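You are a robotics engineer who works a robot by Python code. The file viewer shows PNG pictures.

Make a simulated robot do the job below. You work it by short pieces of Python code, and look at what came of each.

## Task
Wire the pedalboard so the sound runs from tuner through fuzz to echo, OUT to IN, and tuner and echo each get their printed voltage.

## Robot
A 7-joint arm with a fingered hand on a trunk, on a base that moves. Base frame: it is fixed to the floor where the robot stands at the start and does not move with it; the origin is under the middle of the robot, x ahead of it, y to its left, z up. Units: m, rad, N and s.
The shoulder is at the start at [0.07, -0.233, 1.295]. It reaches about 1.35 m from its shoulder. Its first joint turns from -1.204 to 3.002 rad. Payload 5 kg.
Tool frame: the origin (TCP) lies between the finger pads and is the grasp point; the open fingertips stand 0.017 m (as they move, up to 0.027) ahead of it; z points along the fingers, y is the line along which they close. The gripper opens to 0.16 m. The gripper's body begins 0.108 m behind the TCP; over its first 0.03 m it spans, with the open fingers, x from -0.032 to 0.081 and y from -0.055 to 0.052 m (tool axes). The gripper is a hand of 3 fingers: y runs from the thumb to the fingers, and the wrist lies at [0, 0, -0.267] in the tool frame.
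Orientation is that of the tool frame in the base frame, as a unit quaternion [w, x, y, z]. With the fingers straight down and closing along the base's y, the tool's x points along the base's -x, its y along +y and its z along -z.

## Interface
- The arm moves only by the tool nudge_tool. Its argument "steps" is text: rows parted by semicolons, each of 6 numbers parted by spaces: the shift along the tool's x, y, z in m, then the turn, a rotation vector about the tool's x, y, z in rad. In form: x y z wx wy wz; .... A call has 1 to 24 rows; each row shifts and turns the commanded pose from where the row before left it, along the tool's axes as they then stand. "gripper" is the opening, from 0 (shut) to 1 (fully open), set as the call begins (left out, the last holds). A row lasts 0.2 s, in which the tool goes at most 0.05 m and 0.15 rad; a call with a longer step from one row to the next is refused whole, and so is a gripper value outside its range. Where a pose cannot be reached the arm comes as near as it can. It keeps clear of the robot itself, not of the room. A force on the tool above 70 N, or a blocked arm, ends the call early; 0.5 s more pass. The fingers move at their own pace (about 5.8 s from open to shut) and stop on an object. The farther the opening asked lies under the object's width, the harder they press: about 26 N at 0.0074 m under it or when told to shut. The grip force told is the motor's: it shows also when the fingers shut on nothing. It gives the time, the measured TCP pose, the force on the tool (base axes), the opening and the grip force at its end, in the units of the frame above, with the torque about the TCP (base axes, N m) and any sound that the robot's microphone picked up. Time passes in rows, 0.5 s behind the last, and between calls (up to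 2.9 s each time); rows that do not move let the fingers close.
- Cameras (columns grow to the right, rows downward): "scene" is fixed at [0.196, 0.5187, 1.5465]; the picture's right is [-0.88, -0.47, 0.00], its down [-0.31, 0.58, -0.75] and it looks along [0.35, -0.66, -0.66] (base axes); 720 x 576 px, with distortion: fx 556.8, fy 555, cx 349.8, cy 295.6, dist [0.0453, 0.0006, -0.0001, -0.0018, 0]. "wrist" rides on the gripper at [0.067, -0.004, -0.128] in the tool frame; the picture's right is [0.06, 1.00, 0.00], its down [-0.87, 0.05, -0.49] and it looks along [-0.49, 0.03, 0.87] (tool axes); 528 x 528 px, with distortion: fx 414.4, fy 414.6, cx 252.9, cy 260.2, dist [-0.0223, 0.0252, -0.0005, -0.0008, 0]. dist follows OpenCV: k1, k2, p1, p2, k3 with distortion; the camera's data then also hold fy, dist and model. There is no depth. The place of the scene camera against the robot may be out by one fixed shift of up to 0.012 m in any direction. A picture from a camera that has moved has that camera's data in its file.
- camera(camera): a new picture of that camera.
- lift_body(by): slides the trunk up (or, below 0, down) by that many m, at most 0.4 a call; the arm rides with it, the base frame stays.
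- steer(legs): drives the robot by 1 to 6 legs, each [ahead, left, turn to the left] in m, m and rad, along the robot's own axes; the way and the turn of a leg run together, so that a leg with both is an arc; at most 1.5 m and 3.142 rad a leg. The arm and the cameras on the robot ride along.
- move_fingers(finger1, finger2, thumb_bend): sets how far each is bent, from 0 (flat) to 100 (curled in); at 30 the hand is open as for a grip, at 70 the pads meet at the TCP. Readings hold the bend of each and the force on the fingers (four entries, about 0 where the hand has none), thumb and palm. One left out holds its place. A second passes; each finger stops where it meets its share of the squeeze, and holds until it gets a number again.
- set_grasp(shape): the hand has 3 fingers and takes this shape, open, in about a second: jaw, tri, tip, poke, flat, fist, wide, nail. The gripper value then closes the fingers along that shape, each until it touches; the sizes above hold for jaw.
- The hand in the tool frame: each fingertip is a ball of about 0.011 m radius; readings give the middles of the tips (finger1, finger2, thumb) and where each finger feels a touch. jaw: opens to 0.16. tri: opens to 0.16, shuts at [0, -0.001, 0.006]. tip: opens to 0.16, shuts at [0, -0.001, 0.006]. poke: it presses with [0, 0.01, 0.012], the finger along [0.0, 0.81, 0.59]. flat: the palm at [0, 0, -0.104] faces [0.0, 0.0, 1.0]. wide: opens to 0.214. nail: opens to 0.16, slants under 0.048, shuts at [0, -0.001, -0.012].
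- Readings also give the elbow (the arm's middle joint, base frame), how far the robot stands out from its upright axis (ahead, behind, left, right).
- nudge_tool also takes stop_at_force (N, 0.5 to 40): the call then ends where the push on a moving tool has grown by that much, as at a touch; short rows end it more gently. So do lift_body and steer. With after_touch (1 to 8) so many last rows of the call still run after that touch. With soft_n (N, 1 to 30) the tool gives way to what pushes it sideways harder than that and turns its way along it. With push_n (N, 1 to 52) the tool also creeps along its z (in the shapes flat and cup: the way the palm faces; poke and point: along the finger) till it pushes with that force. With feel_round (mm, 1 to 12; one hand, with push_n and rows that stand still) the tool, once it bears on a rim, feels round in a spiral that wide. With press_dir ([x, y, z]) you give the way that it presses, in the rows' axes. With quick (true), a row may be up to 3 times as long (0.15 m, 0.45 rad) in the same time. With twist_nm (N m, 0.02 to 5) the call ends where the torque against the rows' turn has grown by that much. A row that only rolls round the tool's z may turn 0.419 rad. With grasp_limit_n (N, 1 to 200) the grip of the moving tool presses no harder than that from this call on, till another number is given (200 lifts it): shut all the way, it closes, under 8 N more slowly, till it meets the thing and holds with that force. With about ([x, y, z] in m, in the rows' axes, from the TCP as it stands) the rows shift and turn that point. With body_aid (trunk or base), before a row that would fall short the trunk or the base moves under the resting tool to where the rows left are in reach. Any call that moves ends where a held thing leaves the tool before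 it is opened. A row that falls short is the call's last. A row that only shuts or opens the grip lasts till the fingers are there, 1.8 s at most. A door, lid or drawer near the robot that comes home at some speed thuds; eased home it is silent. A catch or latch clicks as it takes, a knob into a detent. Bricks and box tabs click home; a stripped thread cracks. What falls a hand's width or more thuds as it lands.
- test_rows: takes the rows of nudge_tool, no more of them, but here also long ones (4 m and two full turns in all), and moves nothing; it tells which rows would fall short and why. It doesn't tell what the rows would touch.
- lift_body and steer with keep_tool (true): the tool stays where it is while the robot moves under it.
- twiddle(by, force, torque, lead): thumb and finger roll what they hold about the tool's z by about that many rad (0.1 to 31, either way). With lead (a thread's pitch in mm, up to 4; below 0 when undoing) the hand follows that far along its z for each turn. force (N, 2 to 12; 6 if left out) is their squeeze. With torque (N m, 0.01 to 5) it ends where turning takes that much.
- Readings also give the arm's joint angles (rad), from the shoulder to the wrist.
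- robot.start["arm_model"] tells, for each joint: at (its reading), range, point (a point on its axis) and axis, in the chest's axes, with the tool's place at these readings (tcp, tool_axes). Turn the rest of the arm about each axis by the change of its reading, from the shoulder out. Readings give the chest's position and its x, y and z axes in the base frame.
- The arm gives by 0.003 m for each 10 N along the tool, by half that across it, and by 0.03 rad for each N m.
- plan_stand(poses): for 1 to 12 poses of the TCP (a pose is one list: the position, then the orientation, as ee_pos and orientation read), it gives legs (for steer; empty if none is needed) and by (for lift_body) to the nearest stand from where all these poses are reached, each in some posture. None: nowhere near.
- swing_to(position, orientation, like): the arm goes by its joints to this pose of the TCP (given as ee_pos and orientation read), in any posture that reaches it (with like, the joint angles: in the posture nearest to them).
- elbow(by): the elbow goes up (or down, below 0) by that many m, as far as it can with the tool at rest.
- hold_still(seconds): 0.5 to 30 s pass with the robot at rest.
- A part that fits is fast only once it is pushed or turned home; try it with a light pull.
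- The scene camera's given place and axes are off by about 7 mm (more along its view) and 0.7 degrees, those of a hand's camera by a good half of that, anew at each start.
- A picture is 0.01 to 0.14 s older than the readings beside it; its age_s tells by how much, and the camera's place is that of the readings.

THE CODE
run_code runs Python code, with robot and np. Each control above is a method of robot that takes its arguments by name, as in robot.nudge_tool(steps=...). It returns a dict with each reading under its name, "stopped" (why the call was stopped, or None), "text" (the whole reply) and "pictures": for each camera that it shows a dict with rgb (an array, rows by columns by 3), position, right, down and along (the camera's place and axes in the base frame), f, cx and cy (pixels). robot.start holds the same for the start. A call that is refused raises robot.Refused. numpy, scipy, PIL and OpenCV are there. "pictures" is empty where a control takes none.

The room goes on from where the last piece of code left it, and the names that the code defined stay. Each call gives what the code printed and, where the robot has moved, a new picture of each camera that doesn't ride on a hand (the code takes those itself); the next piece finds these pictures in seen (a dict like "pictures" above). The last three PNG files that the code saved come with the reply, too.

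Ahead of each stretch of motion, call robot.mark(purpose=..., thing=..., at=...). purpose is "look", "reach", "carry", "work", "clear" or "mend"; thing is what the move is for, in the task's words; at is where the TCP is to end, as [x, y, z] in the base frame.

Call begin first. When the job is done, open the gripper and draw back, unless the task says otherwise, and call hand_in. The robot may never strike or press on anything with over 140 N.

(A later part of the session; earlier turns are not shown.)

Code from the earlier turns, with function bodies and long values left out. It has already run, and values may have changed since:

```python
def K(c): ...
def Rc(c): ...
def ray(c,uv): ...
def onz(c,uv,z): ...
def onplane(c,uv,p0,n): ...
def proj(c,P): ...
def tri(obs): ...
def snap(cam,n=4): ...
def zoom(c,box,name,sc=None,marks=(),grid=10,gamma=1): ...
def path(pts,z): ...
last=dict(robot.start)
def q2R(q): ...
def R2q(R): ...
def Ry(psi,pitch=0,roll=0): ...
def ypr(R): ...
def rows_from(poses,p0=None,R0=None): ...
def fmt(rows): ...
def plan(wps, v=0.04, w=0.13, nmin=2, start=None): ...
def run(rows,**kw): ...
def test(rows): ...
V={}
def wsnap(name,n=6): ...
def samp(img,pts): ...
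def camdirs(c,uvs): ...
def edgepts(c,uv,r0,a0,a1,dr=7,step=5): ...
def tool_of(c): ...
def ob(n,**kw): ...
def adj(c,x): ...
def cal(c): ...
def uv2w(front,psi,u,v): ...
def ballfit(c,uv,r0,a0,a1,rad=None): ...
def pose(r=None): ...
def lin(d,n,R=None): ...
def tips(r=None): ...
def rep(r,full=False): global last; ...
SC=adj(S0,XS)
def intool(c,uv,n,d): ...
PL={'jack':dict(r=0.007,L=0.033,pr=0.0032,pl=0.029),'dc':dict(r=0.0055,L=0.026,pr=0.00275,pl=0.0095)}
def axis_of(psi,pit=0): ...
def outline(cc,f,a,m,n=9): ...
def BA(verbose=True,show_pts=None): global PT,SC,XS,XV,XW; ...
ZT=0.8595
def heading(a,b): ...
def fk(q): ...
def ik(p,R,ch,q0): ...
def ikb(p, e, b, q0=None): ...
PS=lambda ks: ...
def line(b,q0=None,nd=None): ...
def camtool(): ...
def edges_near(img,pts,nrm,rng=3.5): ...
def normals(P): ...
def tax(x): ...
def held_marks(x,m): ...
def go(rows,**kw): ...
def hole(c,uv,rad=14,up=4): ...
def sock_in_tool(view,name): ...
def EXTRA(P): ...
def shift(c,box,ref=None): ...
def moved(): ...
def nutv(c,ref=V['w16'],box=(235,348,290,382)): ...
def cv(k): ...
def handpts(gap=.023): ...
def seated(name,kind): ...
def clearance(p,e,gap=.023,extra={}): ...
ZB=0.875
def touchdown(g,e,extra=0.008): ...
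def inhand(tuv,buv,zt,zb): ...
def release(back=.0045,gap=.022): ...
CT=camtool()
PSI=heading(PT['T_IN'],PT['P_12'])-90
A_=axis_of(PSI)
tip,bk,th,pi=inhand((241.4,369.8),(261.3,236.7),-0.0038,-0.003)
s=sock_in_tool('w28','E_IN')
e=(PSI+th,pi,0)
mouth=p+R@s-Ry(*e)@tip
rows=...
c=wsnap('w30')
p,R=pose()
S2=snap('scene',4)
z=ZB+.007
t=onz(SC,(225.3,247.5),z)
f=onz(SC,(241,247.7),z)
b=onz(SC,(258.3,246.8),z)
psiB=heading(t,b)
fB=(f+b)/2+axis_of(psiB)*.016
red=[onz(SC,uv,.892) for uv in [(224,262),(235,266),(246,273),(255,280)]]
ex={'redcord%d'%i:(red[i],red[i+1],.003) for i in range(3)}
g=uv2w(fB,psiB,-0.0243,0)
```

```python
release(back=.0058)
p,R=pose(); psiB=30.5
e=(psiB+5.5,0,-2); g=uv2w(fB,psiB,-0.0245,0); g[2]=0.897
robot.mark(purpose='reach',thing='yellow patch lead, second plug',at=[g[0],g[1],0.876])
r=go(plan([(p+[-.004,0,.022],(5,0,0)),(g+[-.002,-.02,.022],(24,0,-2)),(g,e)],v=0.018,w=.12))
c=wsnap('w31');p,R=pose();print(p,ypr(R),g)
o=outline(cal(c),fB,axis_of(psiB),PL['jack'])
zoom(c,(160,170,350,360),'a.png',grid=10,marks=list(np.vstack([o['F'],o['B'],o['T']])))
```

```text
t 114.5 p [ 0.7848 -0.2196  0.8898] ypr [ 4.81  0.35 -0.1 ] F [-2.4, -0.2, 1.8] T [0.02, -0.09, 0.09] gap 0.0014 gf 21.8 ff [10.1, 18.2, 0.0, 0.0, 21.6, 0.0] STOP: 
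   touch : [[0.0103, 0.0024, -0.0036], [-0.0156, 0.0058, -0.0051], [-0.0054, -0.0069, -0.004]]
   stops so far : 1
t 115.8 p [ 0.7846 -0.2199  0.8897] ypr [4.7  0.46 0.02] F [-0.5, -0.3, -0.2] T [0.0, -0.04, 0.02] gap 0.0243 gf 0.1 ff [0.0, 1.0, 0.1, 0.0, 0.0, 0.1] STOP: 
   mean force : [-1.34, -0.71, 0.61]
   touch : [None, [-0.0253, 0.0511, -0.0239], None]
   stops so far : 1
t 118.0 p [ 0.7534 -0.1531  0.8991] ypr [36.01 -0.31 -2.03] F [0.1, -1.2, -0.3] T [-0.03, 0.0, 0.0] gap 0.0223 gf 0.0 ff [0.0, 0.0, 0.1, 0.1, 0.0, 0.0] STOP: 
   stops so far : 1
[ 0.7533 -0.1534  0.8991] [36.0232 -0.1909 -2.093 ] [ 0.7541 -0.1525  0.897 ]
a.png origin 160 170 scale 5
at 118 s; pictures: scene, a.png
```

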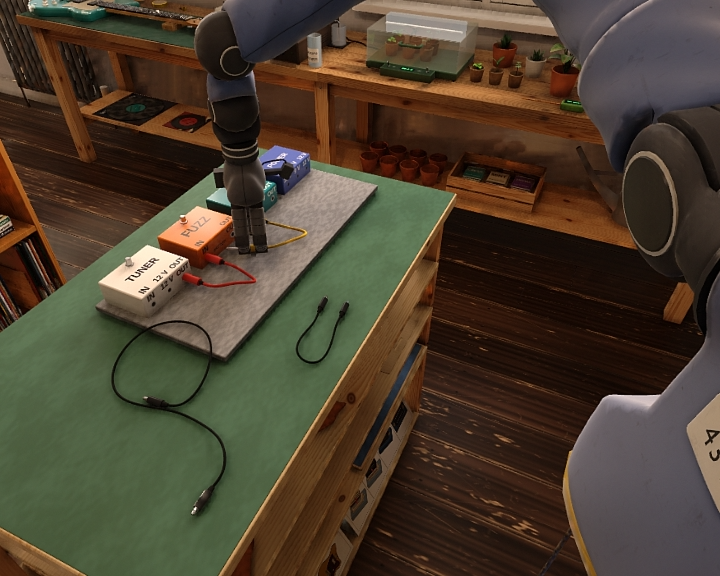

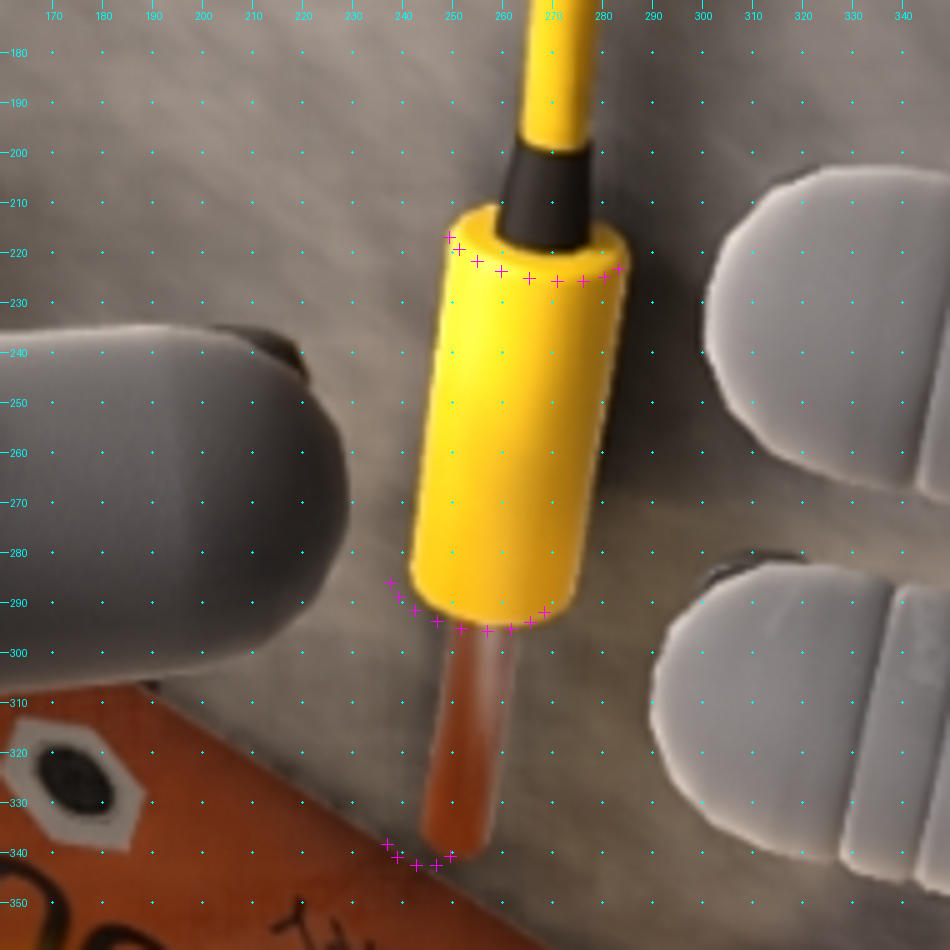

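```python
def lying(view,buv,fuv,tuv,z,L=.032):
    c=cal(V[view]); b=onz(c,buv,z); f=onz(c,fuv,z); t=onz(c,tuv,z); psi=heading(t,b); print(b,f,t,'psi',psi,heading(f,b),'L',np.linalg.norm(f-b),np.linalg.norm(t-b))
    return (b+f)/2+axis_of(psi)*L/2,psi
fB,psiB=lying('w31',(267.7,218.5),(258,286.3),(250.7,337.5),ZB+.007)
e=(psiB+6.5,0,-3); g=uv2w(fB,psiB,-0.0247,0.0005); g[2]=0.880; print(clearance(g-[0,0,.005],e,extra=ex))
r=touchdown(g,e)
if r['stopped'] and r['ee_pos'][2]<0.880:
    r=run(np.zeros((4,6)),gripper=0,grasp_limit_n=8,push_n=3)
c=wsnap('w32');p,R=pose();print(p,ypr(R))
zoom(c,(160,195,350,385),'a.png',grid=10,marks=proj(CT,[tip,bk]))
```

```text
[ 0.7477 -0.1559  0.882 ] [ 0.7741 -0.1386  0.882 ] [ 0.7977 -0.1232  0.882 ] psi 33.11822045762326 33.09860642000069 L 0.03156615889106254 0.05980196084743998
fuzz 11.6(th1), echo 5.5(th1), board 3.2(f10), F_INcord 9.8(f21), redcord0 12.4(f21), redcord1 11.5(f21)
t 120.7 p [ 0.7548 -0.1501  0.8744] ypr [39.77  0.14 -2.75] F [0.4, -0.4, 1.5] T [0.06, -0.01, -0.01] gap 0.0225 gf 0.0 ff [0.4, 1.1, 0.0, 0.0, 0.0, 0.1] STOP: stopped in row 11: the force on the tool changed by as much as was asked; the commanded pose now lies on the row's line, as far along as the tool got
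   touch : [[0.0156, 0.0219, -0.0027], [-0.0153, 0.0209, -0.0019], None]
   stops so far : 1
t 123.0 p [ 0.7542 -0.1512  0.8751] ypr [39.77  0.14 -2.75] F [-0.3, -1.0, 5.5] T [0.01, -0.01, 0.01] gap 0.0064 gf 7.1 ff [3.4, 5.0, 0.0, 0.0, 8.6, 0.0] STOP: 
   mean force : [0.62, 0.31, 3.16]
   touch : [[0.0125, 0.0064, -0.0082], [-0.0151, 0.0053, -0.0086], [-0.0011, -0.0077, -0.0108]]
   stops so far : 1
[ 0.7531 -0.1508  0.8734] [39.5769  0.1934 -2.7791]
a.png origin 160 195 scale 5
at 123 s; pictures: scene, a.png
```

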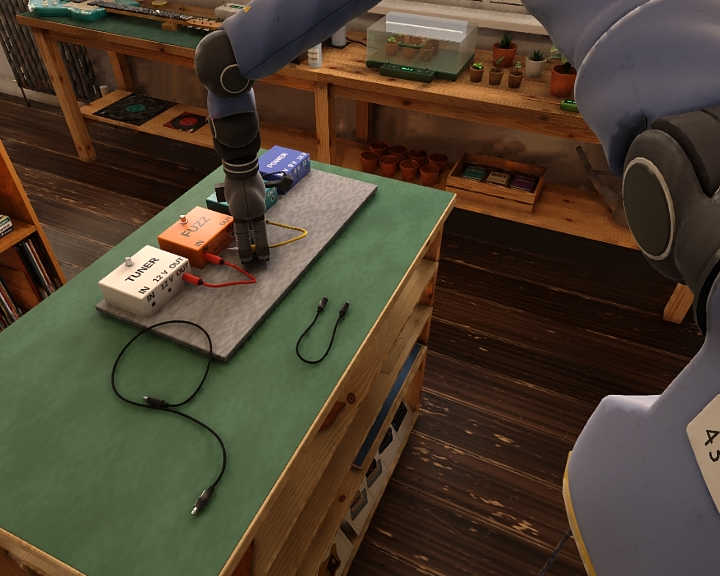

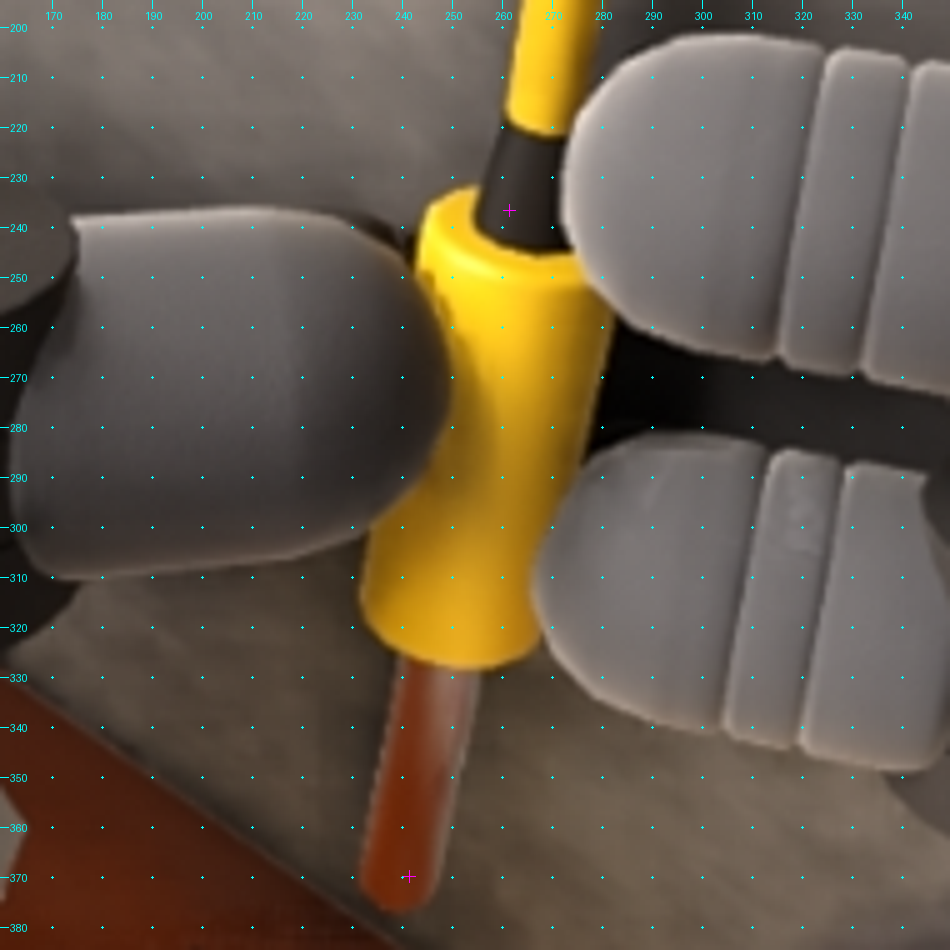

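```python
tip,bk,th,pi=inhand((239.3,372.7),(264.3,241.3),-0.0078,-0.0078)
e=(PSI+th,0,0); tgt=PT['F_OUT']-axis_of(PSI)*0.012-Ry(*e)@tip+[0,0,.002]; print(tgt,clearance(tgt,e,.004,ex),'|',clearance(tgt+axis_of(PSI)*.042,e,.022,ex))
p,R=pose()
robot.mark(purpose='carry',thing='yellow plug to fuzz OUT',at=list(tgt))
r=go(plan([(p+[-.003,-.001,.008],(39,0,-3)),(p+[-.009,-.004,.014],(24,0,-2)),(tgt,e)],v=0.008,w=.1),grasp_limit_n=14)
c=wsnap('w33');p,R=pose();print(p,ypr(R))
zoom(c,(150,195,360,425),'a.png',grid=10,marks=proj(CT,[tip,bk]),gamma=.7)
```

```text
tip [-0.0512 -0.0055 -0.0078] back [ 0.0086  0.     -0.0078] len 0.06 yaw 5.3 pitch -0.0
[ 0.7439 -0.1579  0.8869]  | fuzz -1.5(f20), echo 2.9(th1), E_IN 5.2(th0), E_INcord 13.0(th0)
t 125.2 p [ 0.7448 -0.1578  0.8875] ypr [ 6.54 -0.35  0.09] F [0.4, 0.4, -0.1] T [0.01, -0.03, -0.01] gap 0.0052 gf 13.8 ff [4.2, 5.6, 0.1, 0.1, 10.9, 0.1] STOP: 
   touch : [[0.013, 0.0045, -0.0085], [-0.0136, 0.0055, -0.0094], [-0.0012, -0.0068, -0.0105]]
   stops so far : 1
[ 0.7443 -0.1594  0.8864] [ 6.4733 -0.3252  0.0488]
a.png origin 150 195 scale 4
at 126 s; pictures: scene, a.png
```

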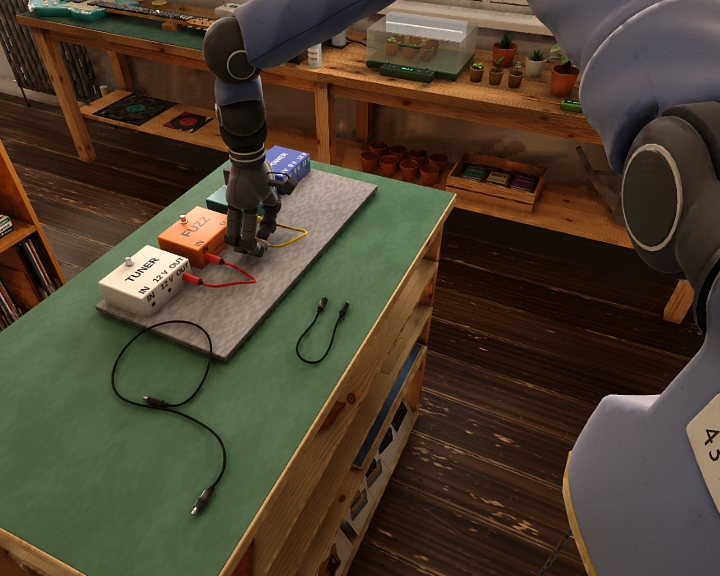

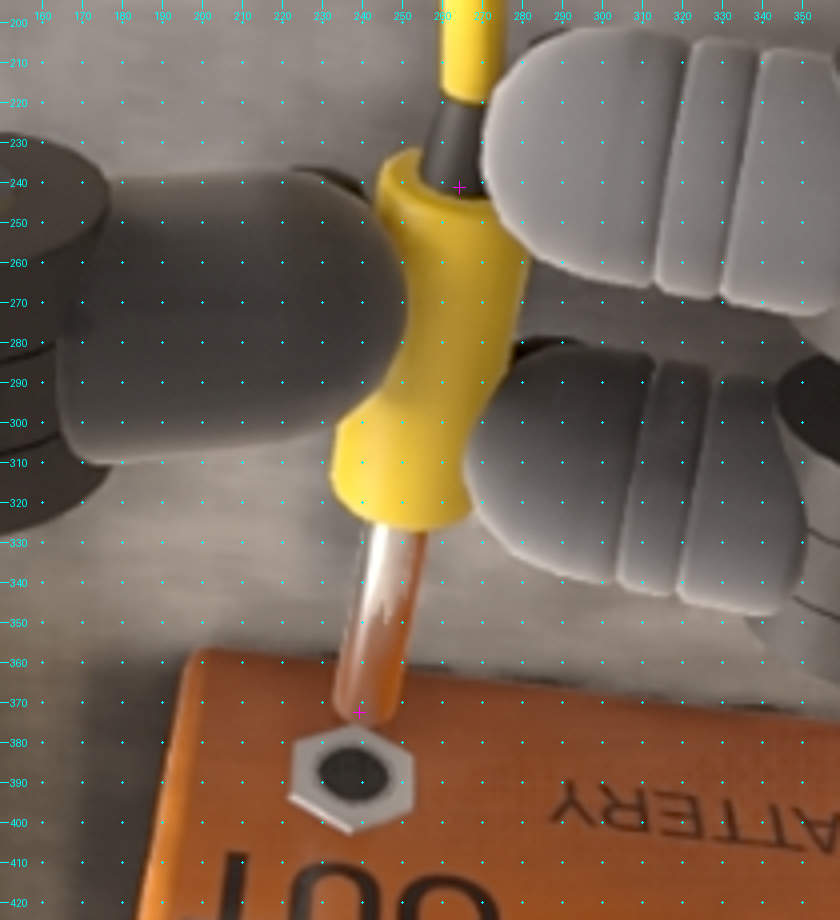

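```python
h,s=hole(V['w33'],(237.5,388),12); ob('F_OUT',w33=tuple(h)+(.3,))
h,s=hole(V['w31'],(174.5,325.7),11); ob('F_OUT',w31=tuple(h)+(.4,))
BA(False,show_pts=lambda n:n in ('F_OUT',)); CT=camtool()
tip,bk,th,pi=inhand((240.5,372.2),(264.3,239.8),-0.0068,-0.0064)
s=sock_in_tool('w33','F_OUT'); p,R=pose(); print(XV['w33'],R@(s-tip))
e=(PSI+th,pi,0); mouth=p+R@s-Ry(*e)@tip
robot.mark(purpose='work',thing='push yellow plug into fuzz OUT',at=list(mouth+A_*.03))
rows=np.vstack([plan([(mouth-A_*.003,e)],v=0.006),lin(A_*.012,8,Ry(*e))])
r=run(rows,stop_at_force=3)
c=wsnap('w34');p,R=pose();print(p,ypr(R),'depth',(p-mouth)@A_)
zoom(c,(150,195,360,425),'a.png',grid=10,marks=proj(CT,[tip,bk]),gamma=.7)
```

```text
XW [-0.002  -0.0016 -0.0051 -0.0038  0.0097  0.0036] [0.0006 0.0005 0.0011 0.0028 0.0027 0.0026]
XS [ 0.0019  0.0128  0.006   0.0139 -0.0007 -0.001 ] [0.0058 0.0045 0.0029 0.0042 0.005  0.0031]
F_OUT [ 0.8071 -0.1575  0.8929] [0.0007 0.0005 0.0011]
tip [-0.0519 -0.0051 -0.0068] back [ 0.0085  0.     -0.0064] len 0.0606 yaw 4.83 pitch 0.38
[ 0.0005  0.0007 -0.0002  0.0002 -0.0002  0.0001] [ 0.0103  0.0005 -0.0011]
t 131.8 p [ 0.7638 -0.1564  0.8866] ypr [ 6.19  0.23 -0.1 ] F [-1.3, 0.8, 0.0] T [0.01, -0.04, 0.0] gap 0.0048 gf 14.3 ff [4.7, 5.9, 0.1, 0.0, 11.0, 0.0] STOP: 
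   touch : [[0.0119, 0.0037, -0.0094], [-0.0153, 0.0046, -0.0085], [-0.0016, -0.0071, -0.0102]]
   stops so far : 1
[ 0.7638 -0.1576  0.885 ] [ 5.9498  0.298  -0.149 ] depth 0.009233604756976765
a.png origin 150 195 scale 4
at 132 s; pictures: scene, a.png
```

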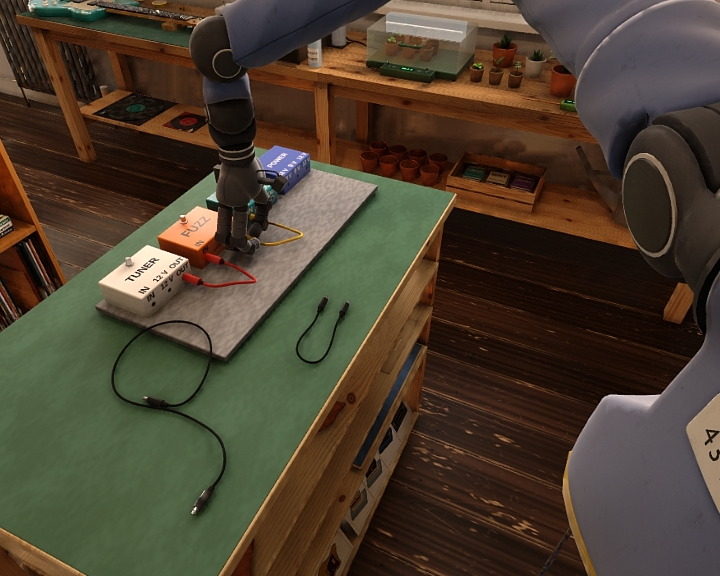

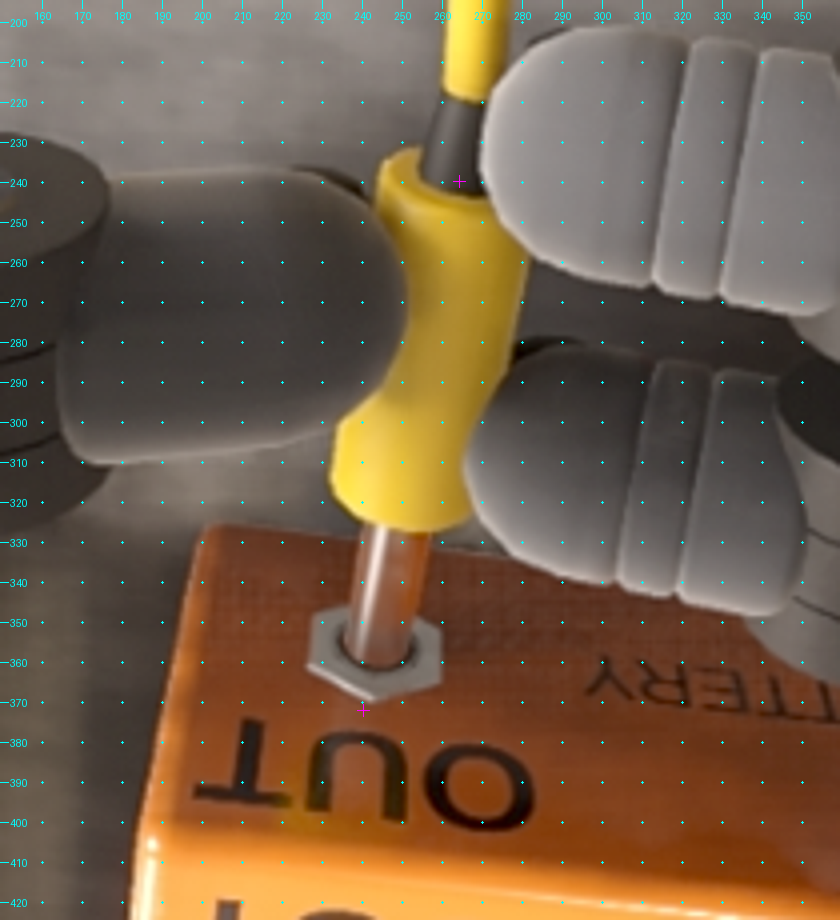

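```python
R=pose()[1]
rows=np.vstack([lin(A_*.003+[0,-.0002,.0006],2,R),lin(A_*.008+[0,-.0007,.0006],8,R),lin(A_*.013+[0,-.0002,.0003],13,R)])
r=run(rows,stop_at_force=28,grasp_limit_n=22)
c=wsnap('w35');p,R=pose();print(p,ypr(R),'depth',(p-mouth)@A_)
zoom(c,(150,195,360,425),'a.png',grid=10,marks=proj(CT,[tip,bk]),gamma=.7)
```

```text
t 136.8 p [ 0.7839 -0.158   0.8873] ypr [ 6.19  0.12 -0.11] F [-14.5, 1.3, 2.7] T [-0.01, -0.15, 0.17] gap 0.0034 gf 21.3 ff [12.1, 16.6, 0.1, 0.0, 20.2, 0.1] STOP: 
   touch : [[0.0101, 0.0044, -0.0066], [-0.0167, 0.0077, -0.0099], [-0.0017, -0.0074, -0.01]]
   heard : snap
   stops so far : 1
[ 0.7832 -0.1588  0.8871] [ 5.9271  0.2581 -0.2144] depth 0.028615435923887333
a.png origin 150 195 scale 4
at 137 s; pictures: scene, a.png
```

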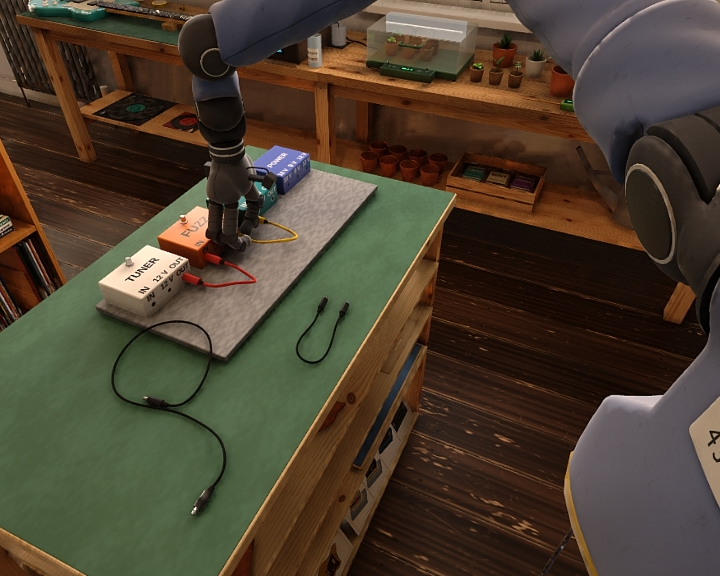

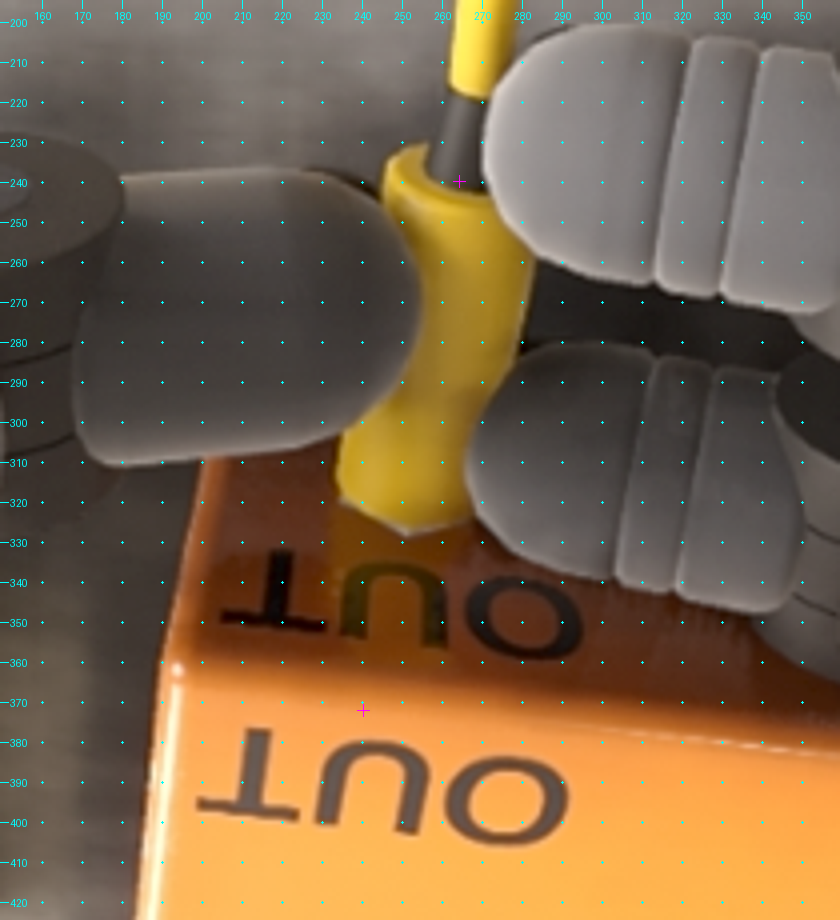

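```python
seated('F_OUT','jack')
z=ZT+.0055
t=onz(SC,(326,295.5),z); f=onz(SC,(325,298.5),z); b=onz(SC,(320,308.5),z); psiD=heading(t,b); print(t,f,b,psiD)
e=(psiD+10,0,-7); g=uv2w(f,psiD,-0.022,0); g[2]=0.895
release(back=.0055)
p,R=pose()
robot.mark(purpose='reach',thing='short power lead, first plug',at=[g[0],g[1],0.861])
r=go(plan([(p+[-.005,0,.028],(6,0,0)),(p+[-.06,.02,.06],(-12,0,0)),(g+[.02,-.007,.045],(e[0]+8,0,-6)),(g,e)],v=0.03,w=.13))
c=wsnap('w36');p,R=pose();print(p,ypr(R),g,last['joint angles'])
zoom(c,(150,150,310,310),'a.png',grid=10,gamma=.6)
S2=moved();zoom(S2,(160,170,320,310),'c.png',gamma=.7)
```

```text
[ 0.573  -0.1118  0.865 ] [ 0.5706 -0.104   0.865 ] [ 0.5655 -0.0775  0.865 ] -77.79295763802338
t 137.5 p [ 0.7837 -0.1579  0.8875] ypr [5.96 0.11 0.01] F [-3.1, 0.0, 0.1] T [-0.02, -0.02, 0.06] gap 0.0035 gf 21.8 ff [8.6, 14.1, 0.0, 0.0, 19.9, 0.0] STOP: 
   touch : [[0.013, 0.0036, -0.0068], [-0.0161, 0.006, -0.01], [-0.001, -0.0071, -0.0105]]
   stops so far : 1
t 138.8 p [ 0.783  -0.1564  0.8867] ypr [ 5.84  0.23 -0.1 ] F [0.4, -0.4, 0.4] T [0.0, -0.02, 0.01] gap 0.0229 gf 0.0 ff [0.0, 0.3, 0.1, 0.1, 0.0, 0.0] STOP: 
   mean force : [-0.74, -0.54, -0.15]
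   stops so far : 1
t 141.9 p [ 0.568  -0.0854  0.896 ] ypr [-67.7    0.08  -7.09] F [0.6, 1.2, -0.2] T [0.03, 0.0, 0.01] gap 0.0223 gf 0.1 ff [0.0, 0.0, 0.0, 0.0, 0.0, 0.0] STOP: 
   stops so far : 1
[ 0.5651 -0.0856  0.8954] [-67.8394   0.1446  -7.1659] [ 0.566  -0.0825  0.895 ] [0.024, 1.857, -0.372, 2.253, -1.211, 0.098, 2.363]
a.png origin 150 150 scale 6
tuner (array([-0.03, -0.01], dtype=float32), 1.0) board (array([-0.13,  0.05], dtype=float32), 0.99) power (array([-14.88,  -1.82], dtype=float32), 0.36) fuzz (array([-0.  , -0.09], dtype=float32), 0.98) echo (array([-0.06, -0.02], dtype=float32), 1.0)
c.png origin 160 170 scale 6
at 142 s; pictures: scene, a.png, c.png
```

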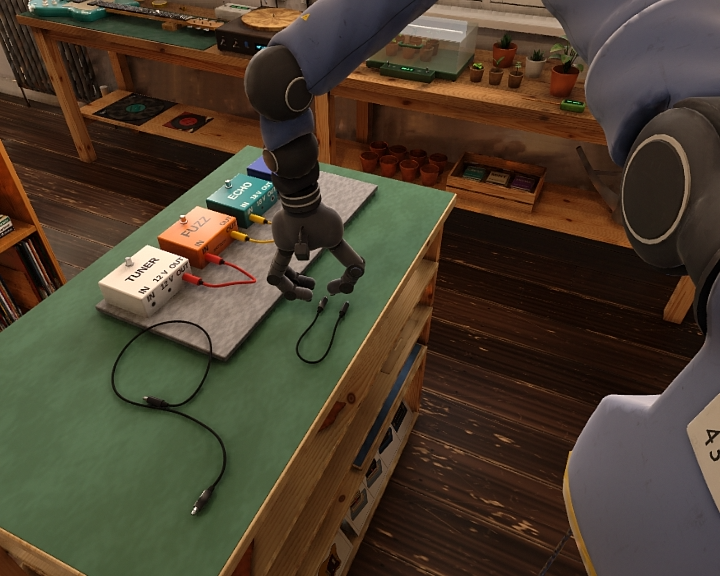

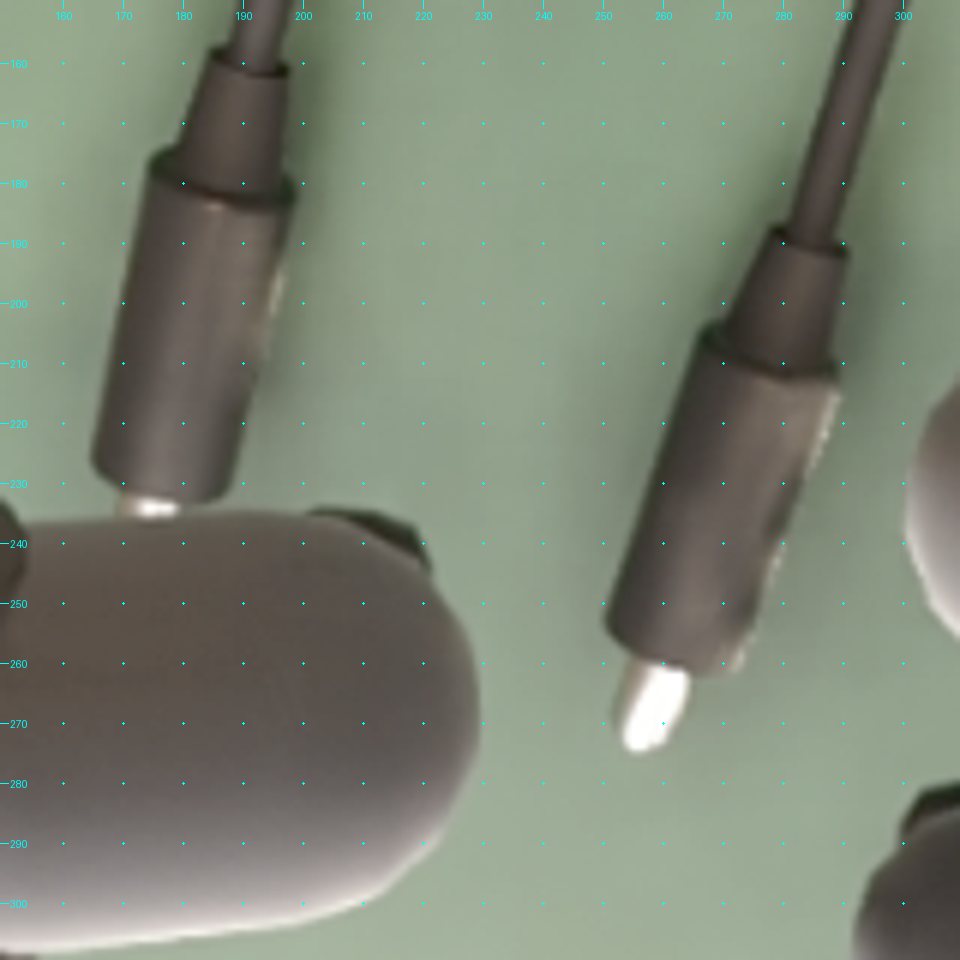

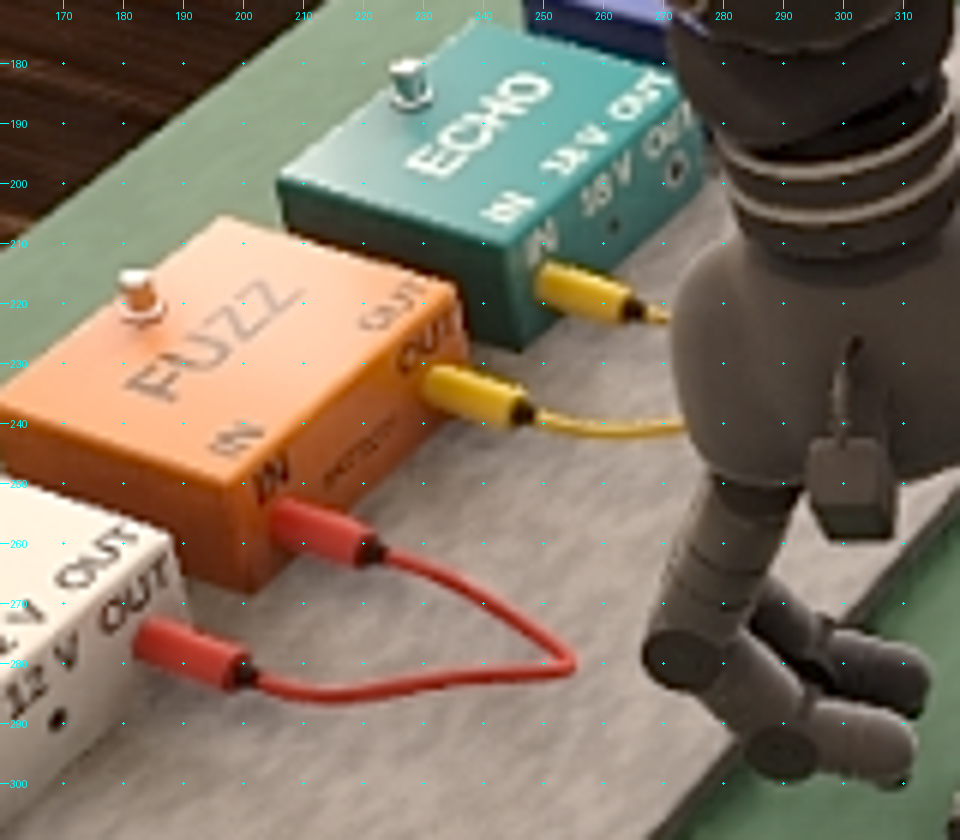

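```python
z=ZT+.005; c=cal(V['w36'])
P=[onz(c,uv,z) for uv in [(256.7,272.3),(261.7,256.7),(277.6,208.3),(284.8,189.7)]]
print(np.array(P),np.linalg.norm(np.diff(P,axis=0),axis=1),heading(P[0],P[3]))
for a,b in [((250.2,253.3),(273.2,260)),((266,205),(289.5,212)),((278.2,187.7),(291,191.7)),((270.3,205),(287.3,210)),((253.8,259.5),(265,262.5)),((281.2,187),(288.8,189))]: print(np.linalg.norm(onz(c,a,z)-onz(c,b,z)))
Q=[onz(c,uv,z) for uv in [(176,228),(186.5,178.7)]]; print(Q,heading(*Q),np.linalg.norm(Q[1]-P[2]))
```

```text
[[ 0.5714 -0.112   0.8645]
 [ 0.5698 -0.1036  0.8645]
 [ 0.5654 -0.0797  0.8645]
 [ 0.5643 -0.0711  0.8645]] [0.0085 0.0243 0.0087] -80.12874765488503
0.010702091088903869
0.010252219130691924
0.00547089037131116
0.0073970679266336485
0.005212859925119307
0.003197247191108943
[array([ 0.5301, -0.1098,  0.8645]), array([ 0.5261, -0.0864,  0.8645])] -80.32644076053056 0.039871262452080586
at 142 s; pictures: none, as the robot has not moved
```

```python
PL['dc']=dict(r=0.0052,L=0.024,pr=0.00275,pl=0.009)
psiD=-80.0; fD=P[1]
e=(psiD+10.5,0,-5); g=uv2w(fD,psiD,-0.0222,0.0003); g[2]=0.8645
rows=np.vstack([plan([(g,e)],v=0.006),lin([0,0,-.008],8,Ry(*e))])
r=run(rows,stop_at_force=2.5,gripper=.019/.16)
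c=wsnap('w37',2); zoom(c,(160,185,350,375),'b.png',grid=10,gamma=.55)
if r['stopped'] and r['ee_pos'][2]<0.864:
    r=run(np.zeros((4,6)),gripper=0,grasp_limit_n=7,push_n=3); tips()
c=wsnap('w38');p,R=pose();print(p,ypr(R))
zoom(c,(160,185,350,375),'a.png',grid=10,gamma=.55)
```

```text
t 145.5 p [ 0.568  -0.0817  0.8608] ypr [-69.2    0.11  -5.09] F [0.8, 0.3, -0.2] T [0.03, 0.0, 0.0] gap 0.0195 gf 0.0 ff [0.0, 0.0, 0.0, 0.1, 0.4, 0.1] STOP: stopped in row 15: the force on the tool changed by as much as was asked; the commanded pose now lies on the row's line, as far along as the tool got
   touch : [None, None, [0.0017, -0.0403, -0.0065]]
   stops so far : 1
b.png origin 160 185 scale 5
t 148.3 p [ 0.5682 -0.0808  0.8598] ypr [-69.13   0.11  -5.09] F [-0.2, 0.7, 1.4] T [-0.02, 0.02, 0.02] gap 0.0032 gf 7.1 ff [3.1, 3.6, 0.1, 0.0, 7.0, 0.0] STOP: 
   mean force : [-0.06, -0.65, 3.25]
   touch : [[0.0111, 0.0036, -0.0058], [-0.0125, 0.0032, -0.0078], [-0.0045, -0.0047, -0.0054]]
   stops so far : 1
tips [[0.0149, 0.0106, -0.0118], [-0.0145, 0.0113, -0.0121], [-0.0002, -0.0139, -0.0142]] bend [74.0, 74.0, 60.0]
[ 0.5669 -0.0802  0.859 ] [-69.3356   0.21    -5.066 ]
a.png origin 160 185 scale 5
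at 148 s; pictures: scene, b.png, a.png
```

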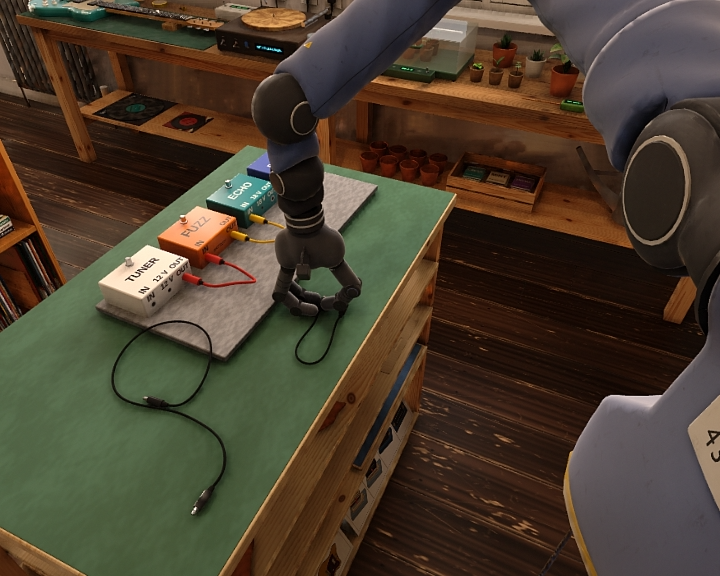

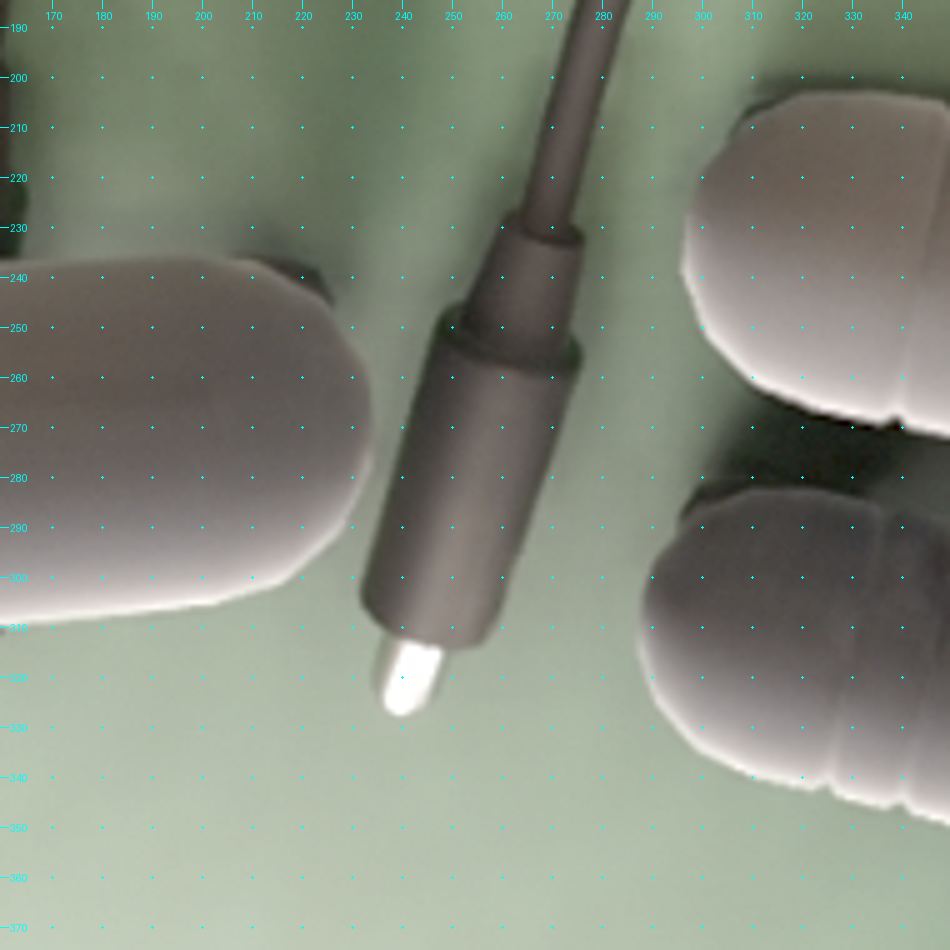

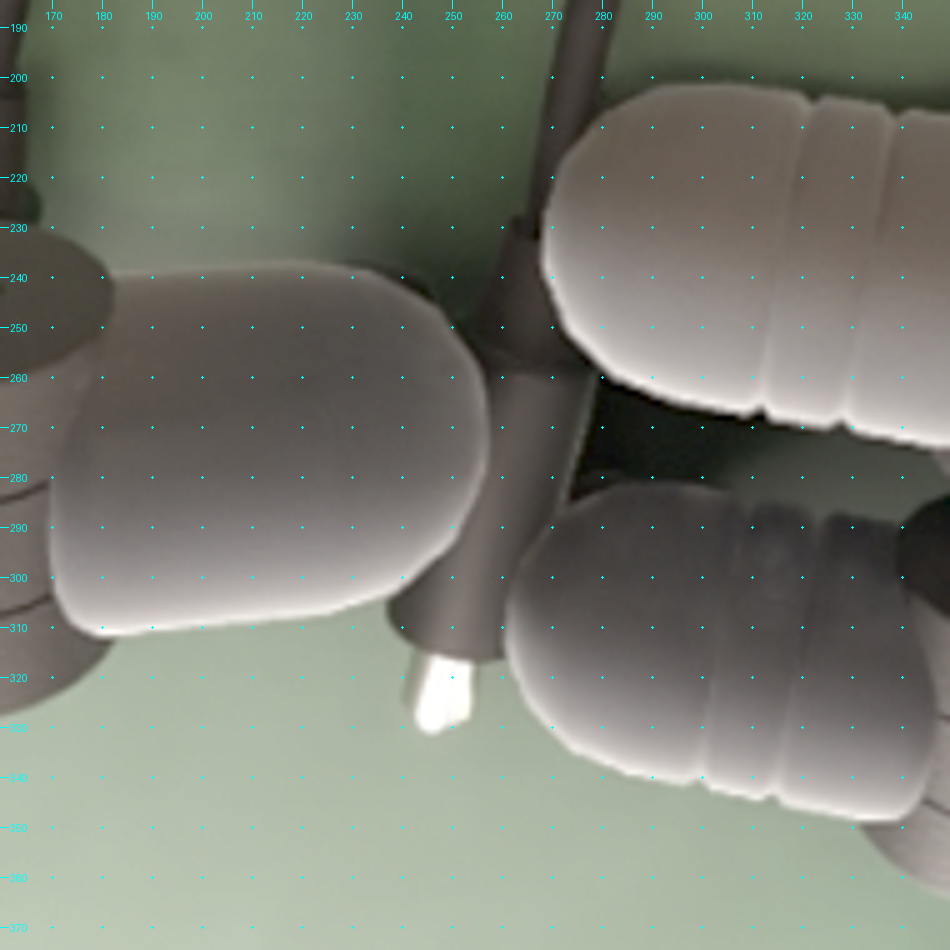

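```python
p,R=pose()
robot.mark(purpose='carry',thing='short power lead to echo 18 V',at=[0.755,-0.261,0.893])
rows=np.vstack([lin([0,0,d],1,R) for d in (.004,.008,.008,.012)]+[plan([((0.568,-0.08,1.02),(-65,0,-3)),((0.58,-0.13,1.14),(-45,0,0)),((0.66,-0.28,1.17),(-10,0,3))],v=0.028,w=.11,start=(p+[0,0,.032],R))])
r=go(rows)
```

```text
t 153.6 p [ 0.6592 -0.2803  1.1687] ypr [-10.11  -0.43   2.91] F [0.1, -0.3, -0.3] T [-0.02, 0.01, 0.04] gap 0.0029 gf 7.5 ff [2.6, 3.5, 0.1, 0.0, 5.7, 0.0] STOP: 
   touch : [[0.0115, 0.004, -0.0049], [-0.0116, 0.0032, -0.007], [-0.0041, -0.0047, -0.0068]]
   stops so far : 1
at 154 s; pictures: scene
```

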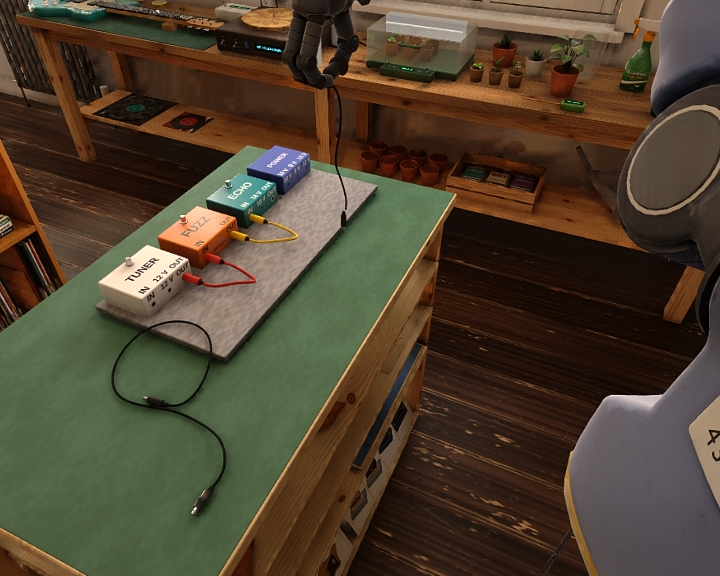

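```python
c=wsnap('w39',3);p,R=pose();print(p,ypr(R))
zoom(c,(0,0,528,528),'a.png',grid=50,gamma=.7)
zoom(c,(160,185,350,375),'b.png',grid=10,gamma=.55)
S2=snap('scene',1);zoom(S2,(230,50,400,300),'c.png',gamma=.7)
```

```text
[ 0.6602 -0.2804  1.1686] [-10.2381  -0.3185   2.7499]
a.png origin 0 0 scale 2
b.png origin 160 185 scale 5
c.png origin 230 50 scale 4
at 156 s; pictures: a.png, b.png, c.png
```

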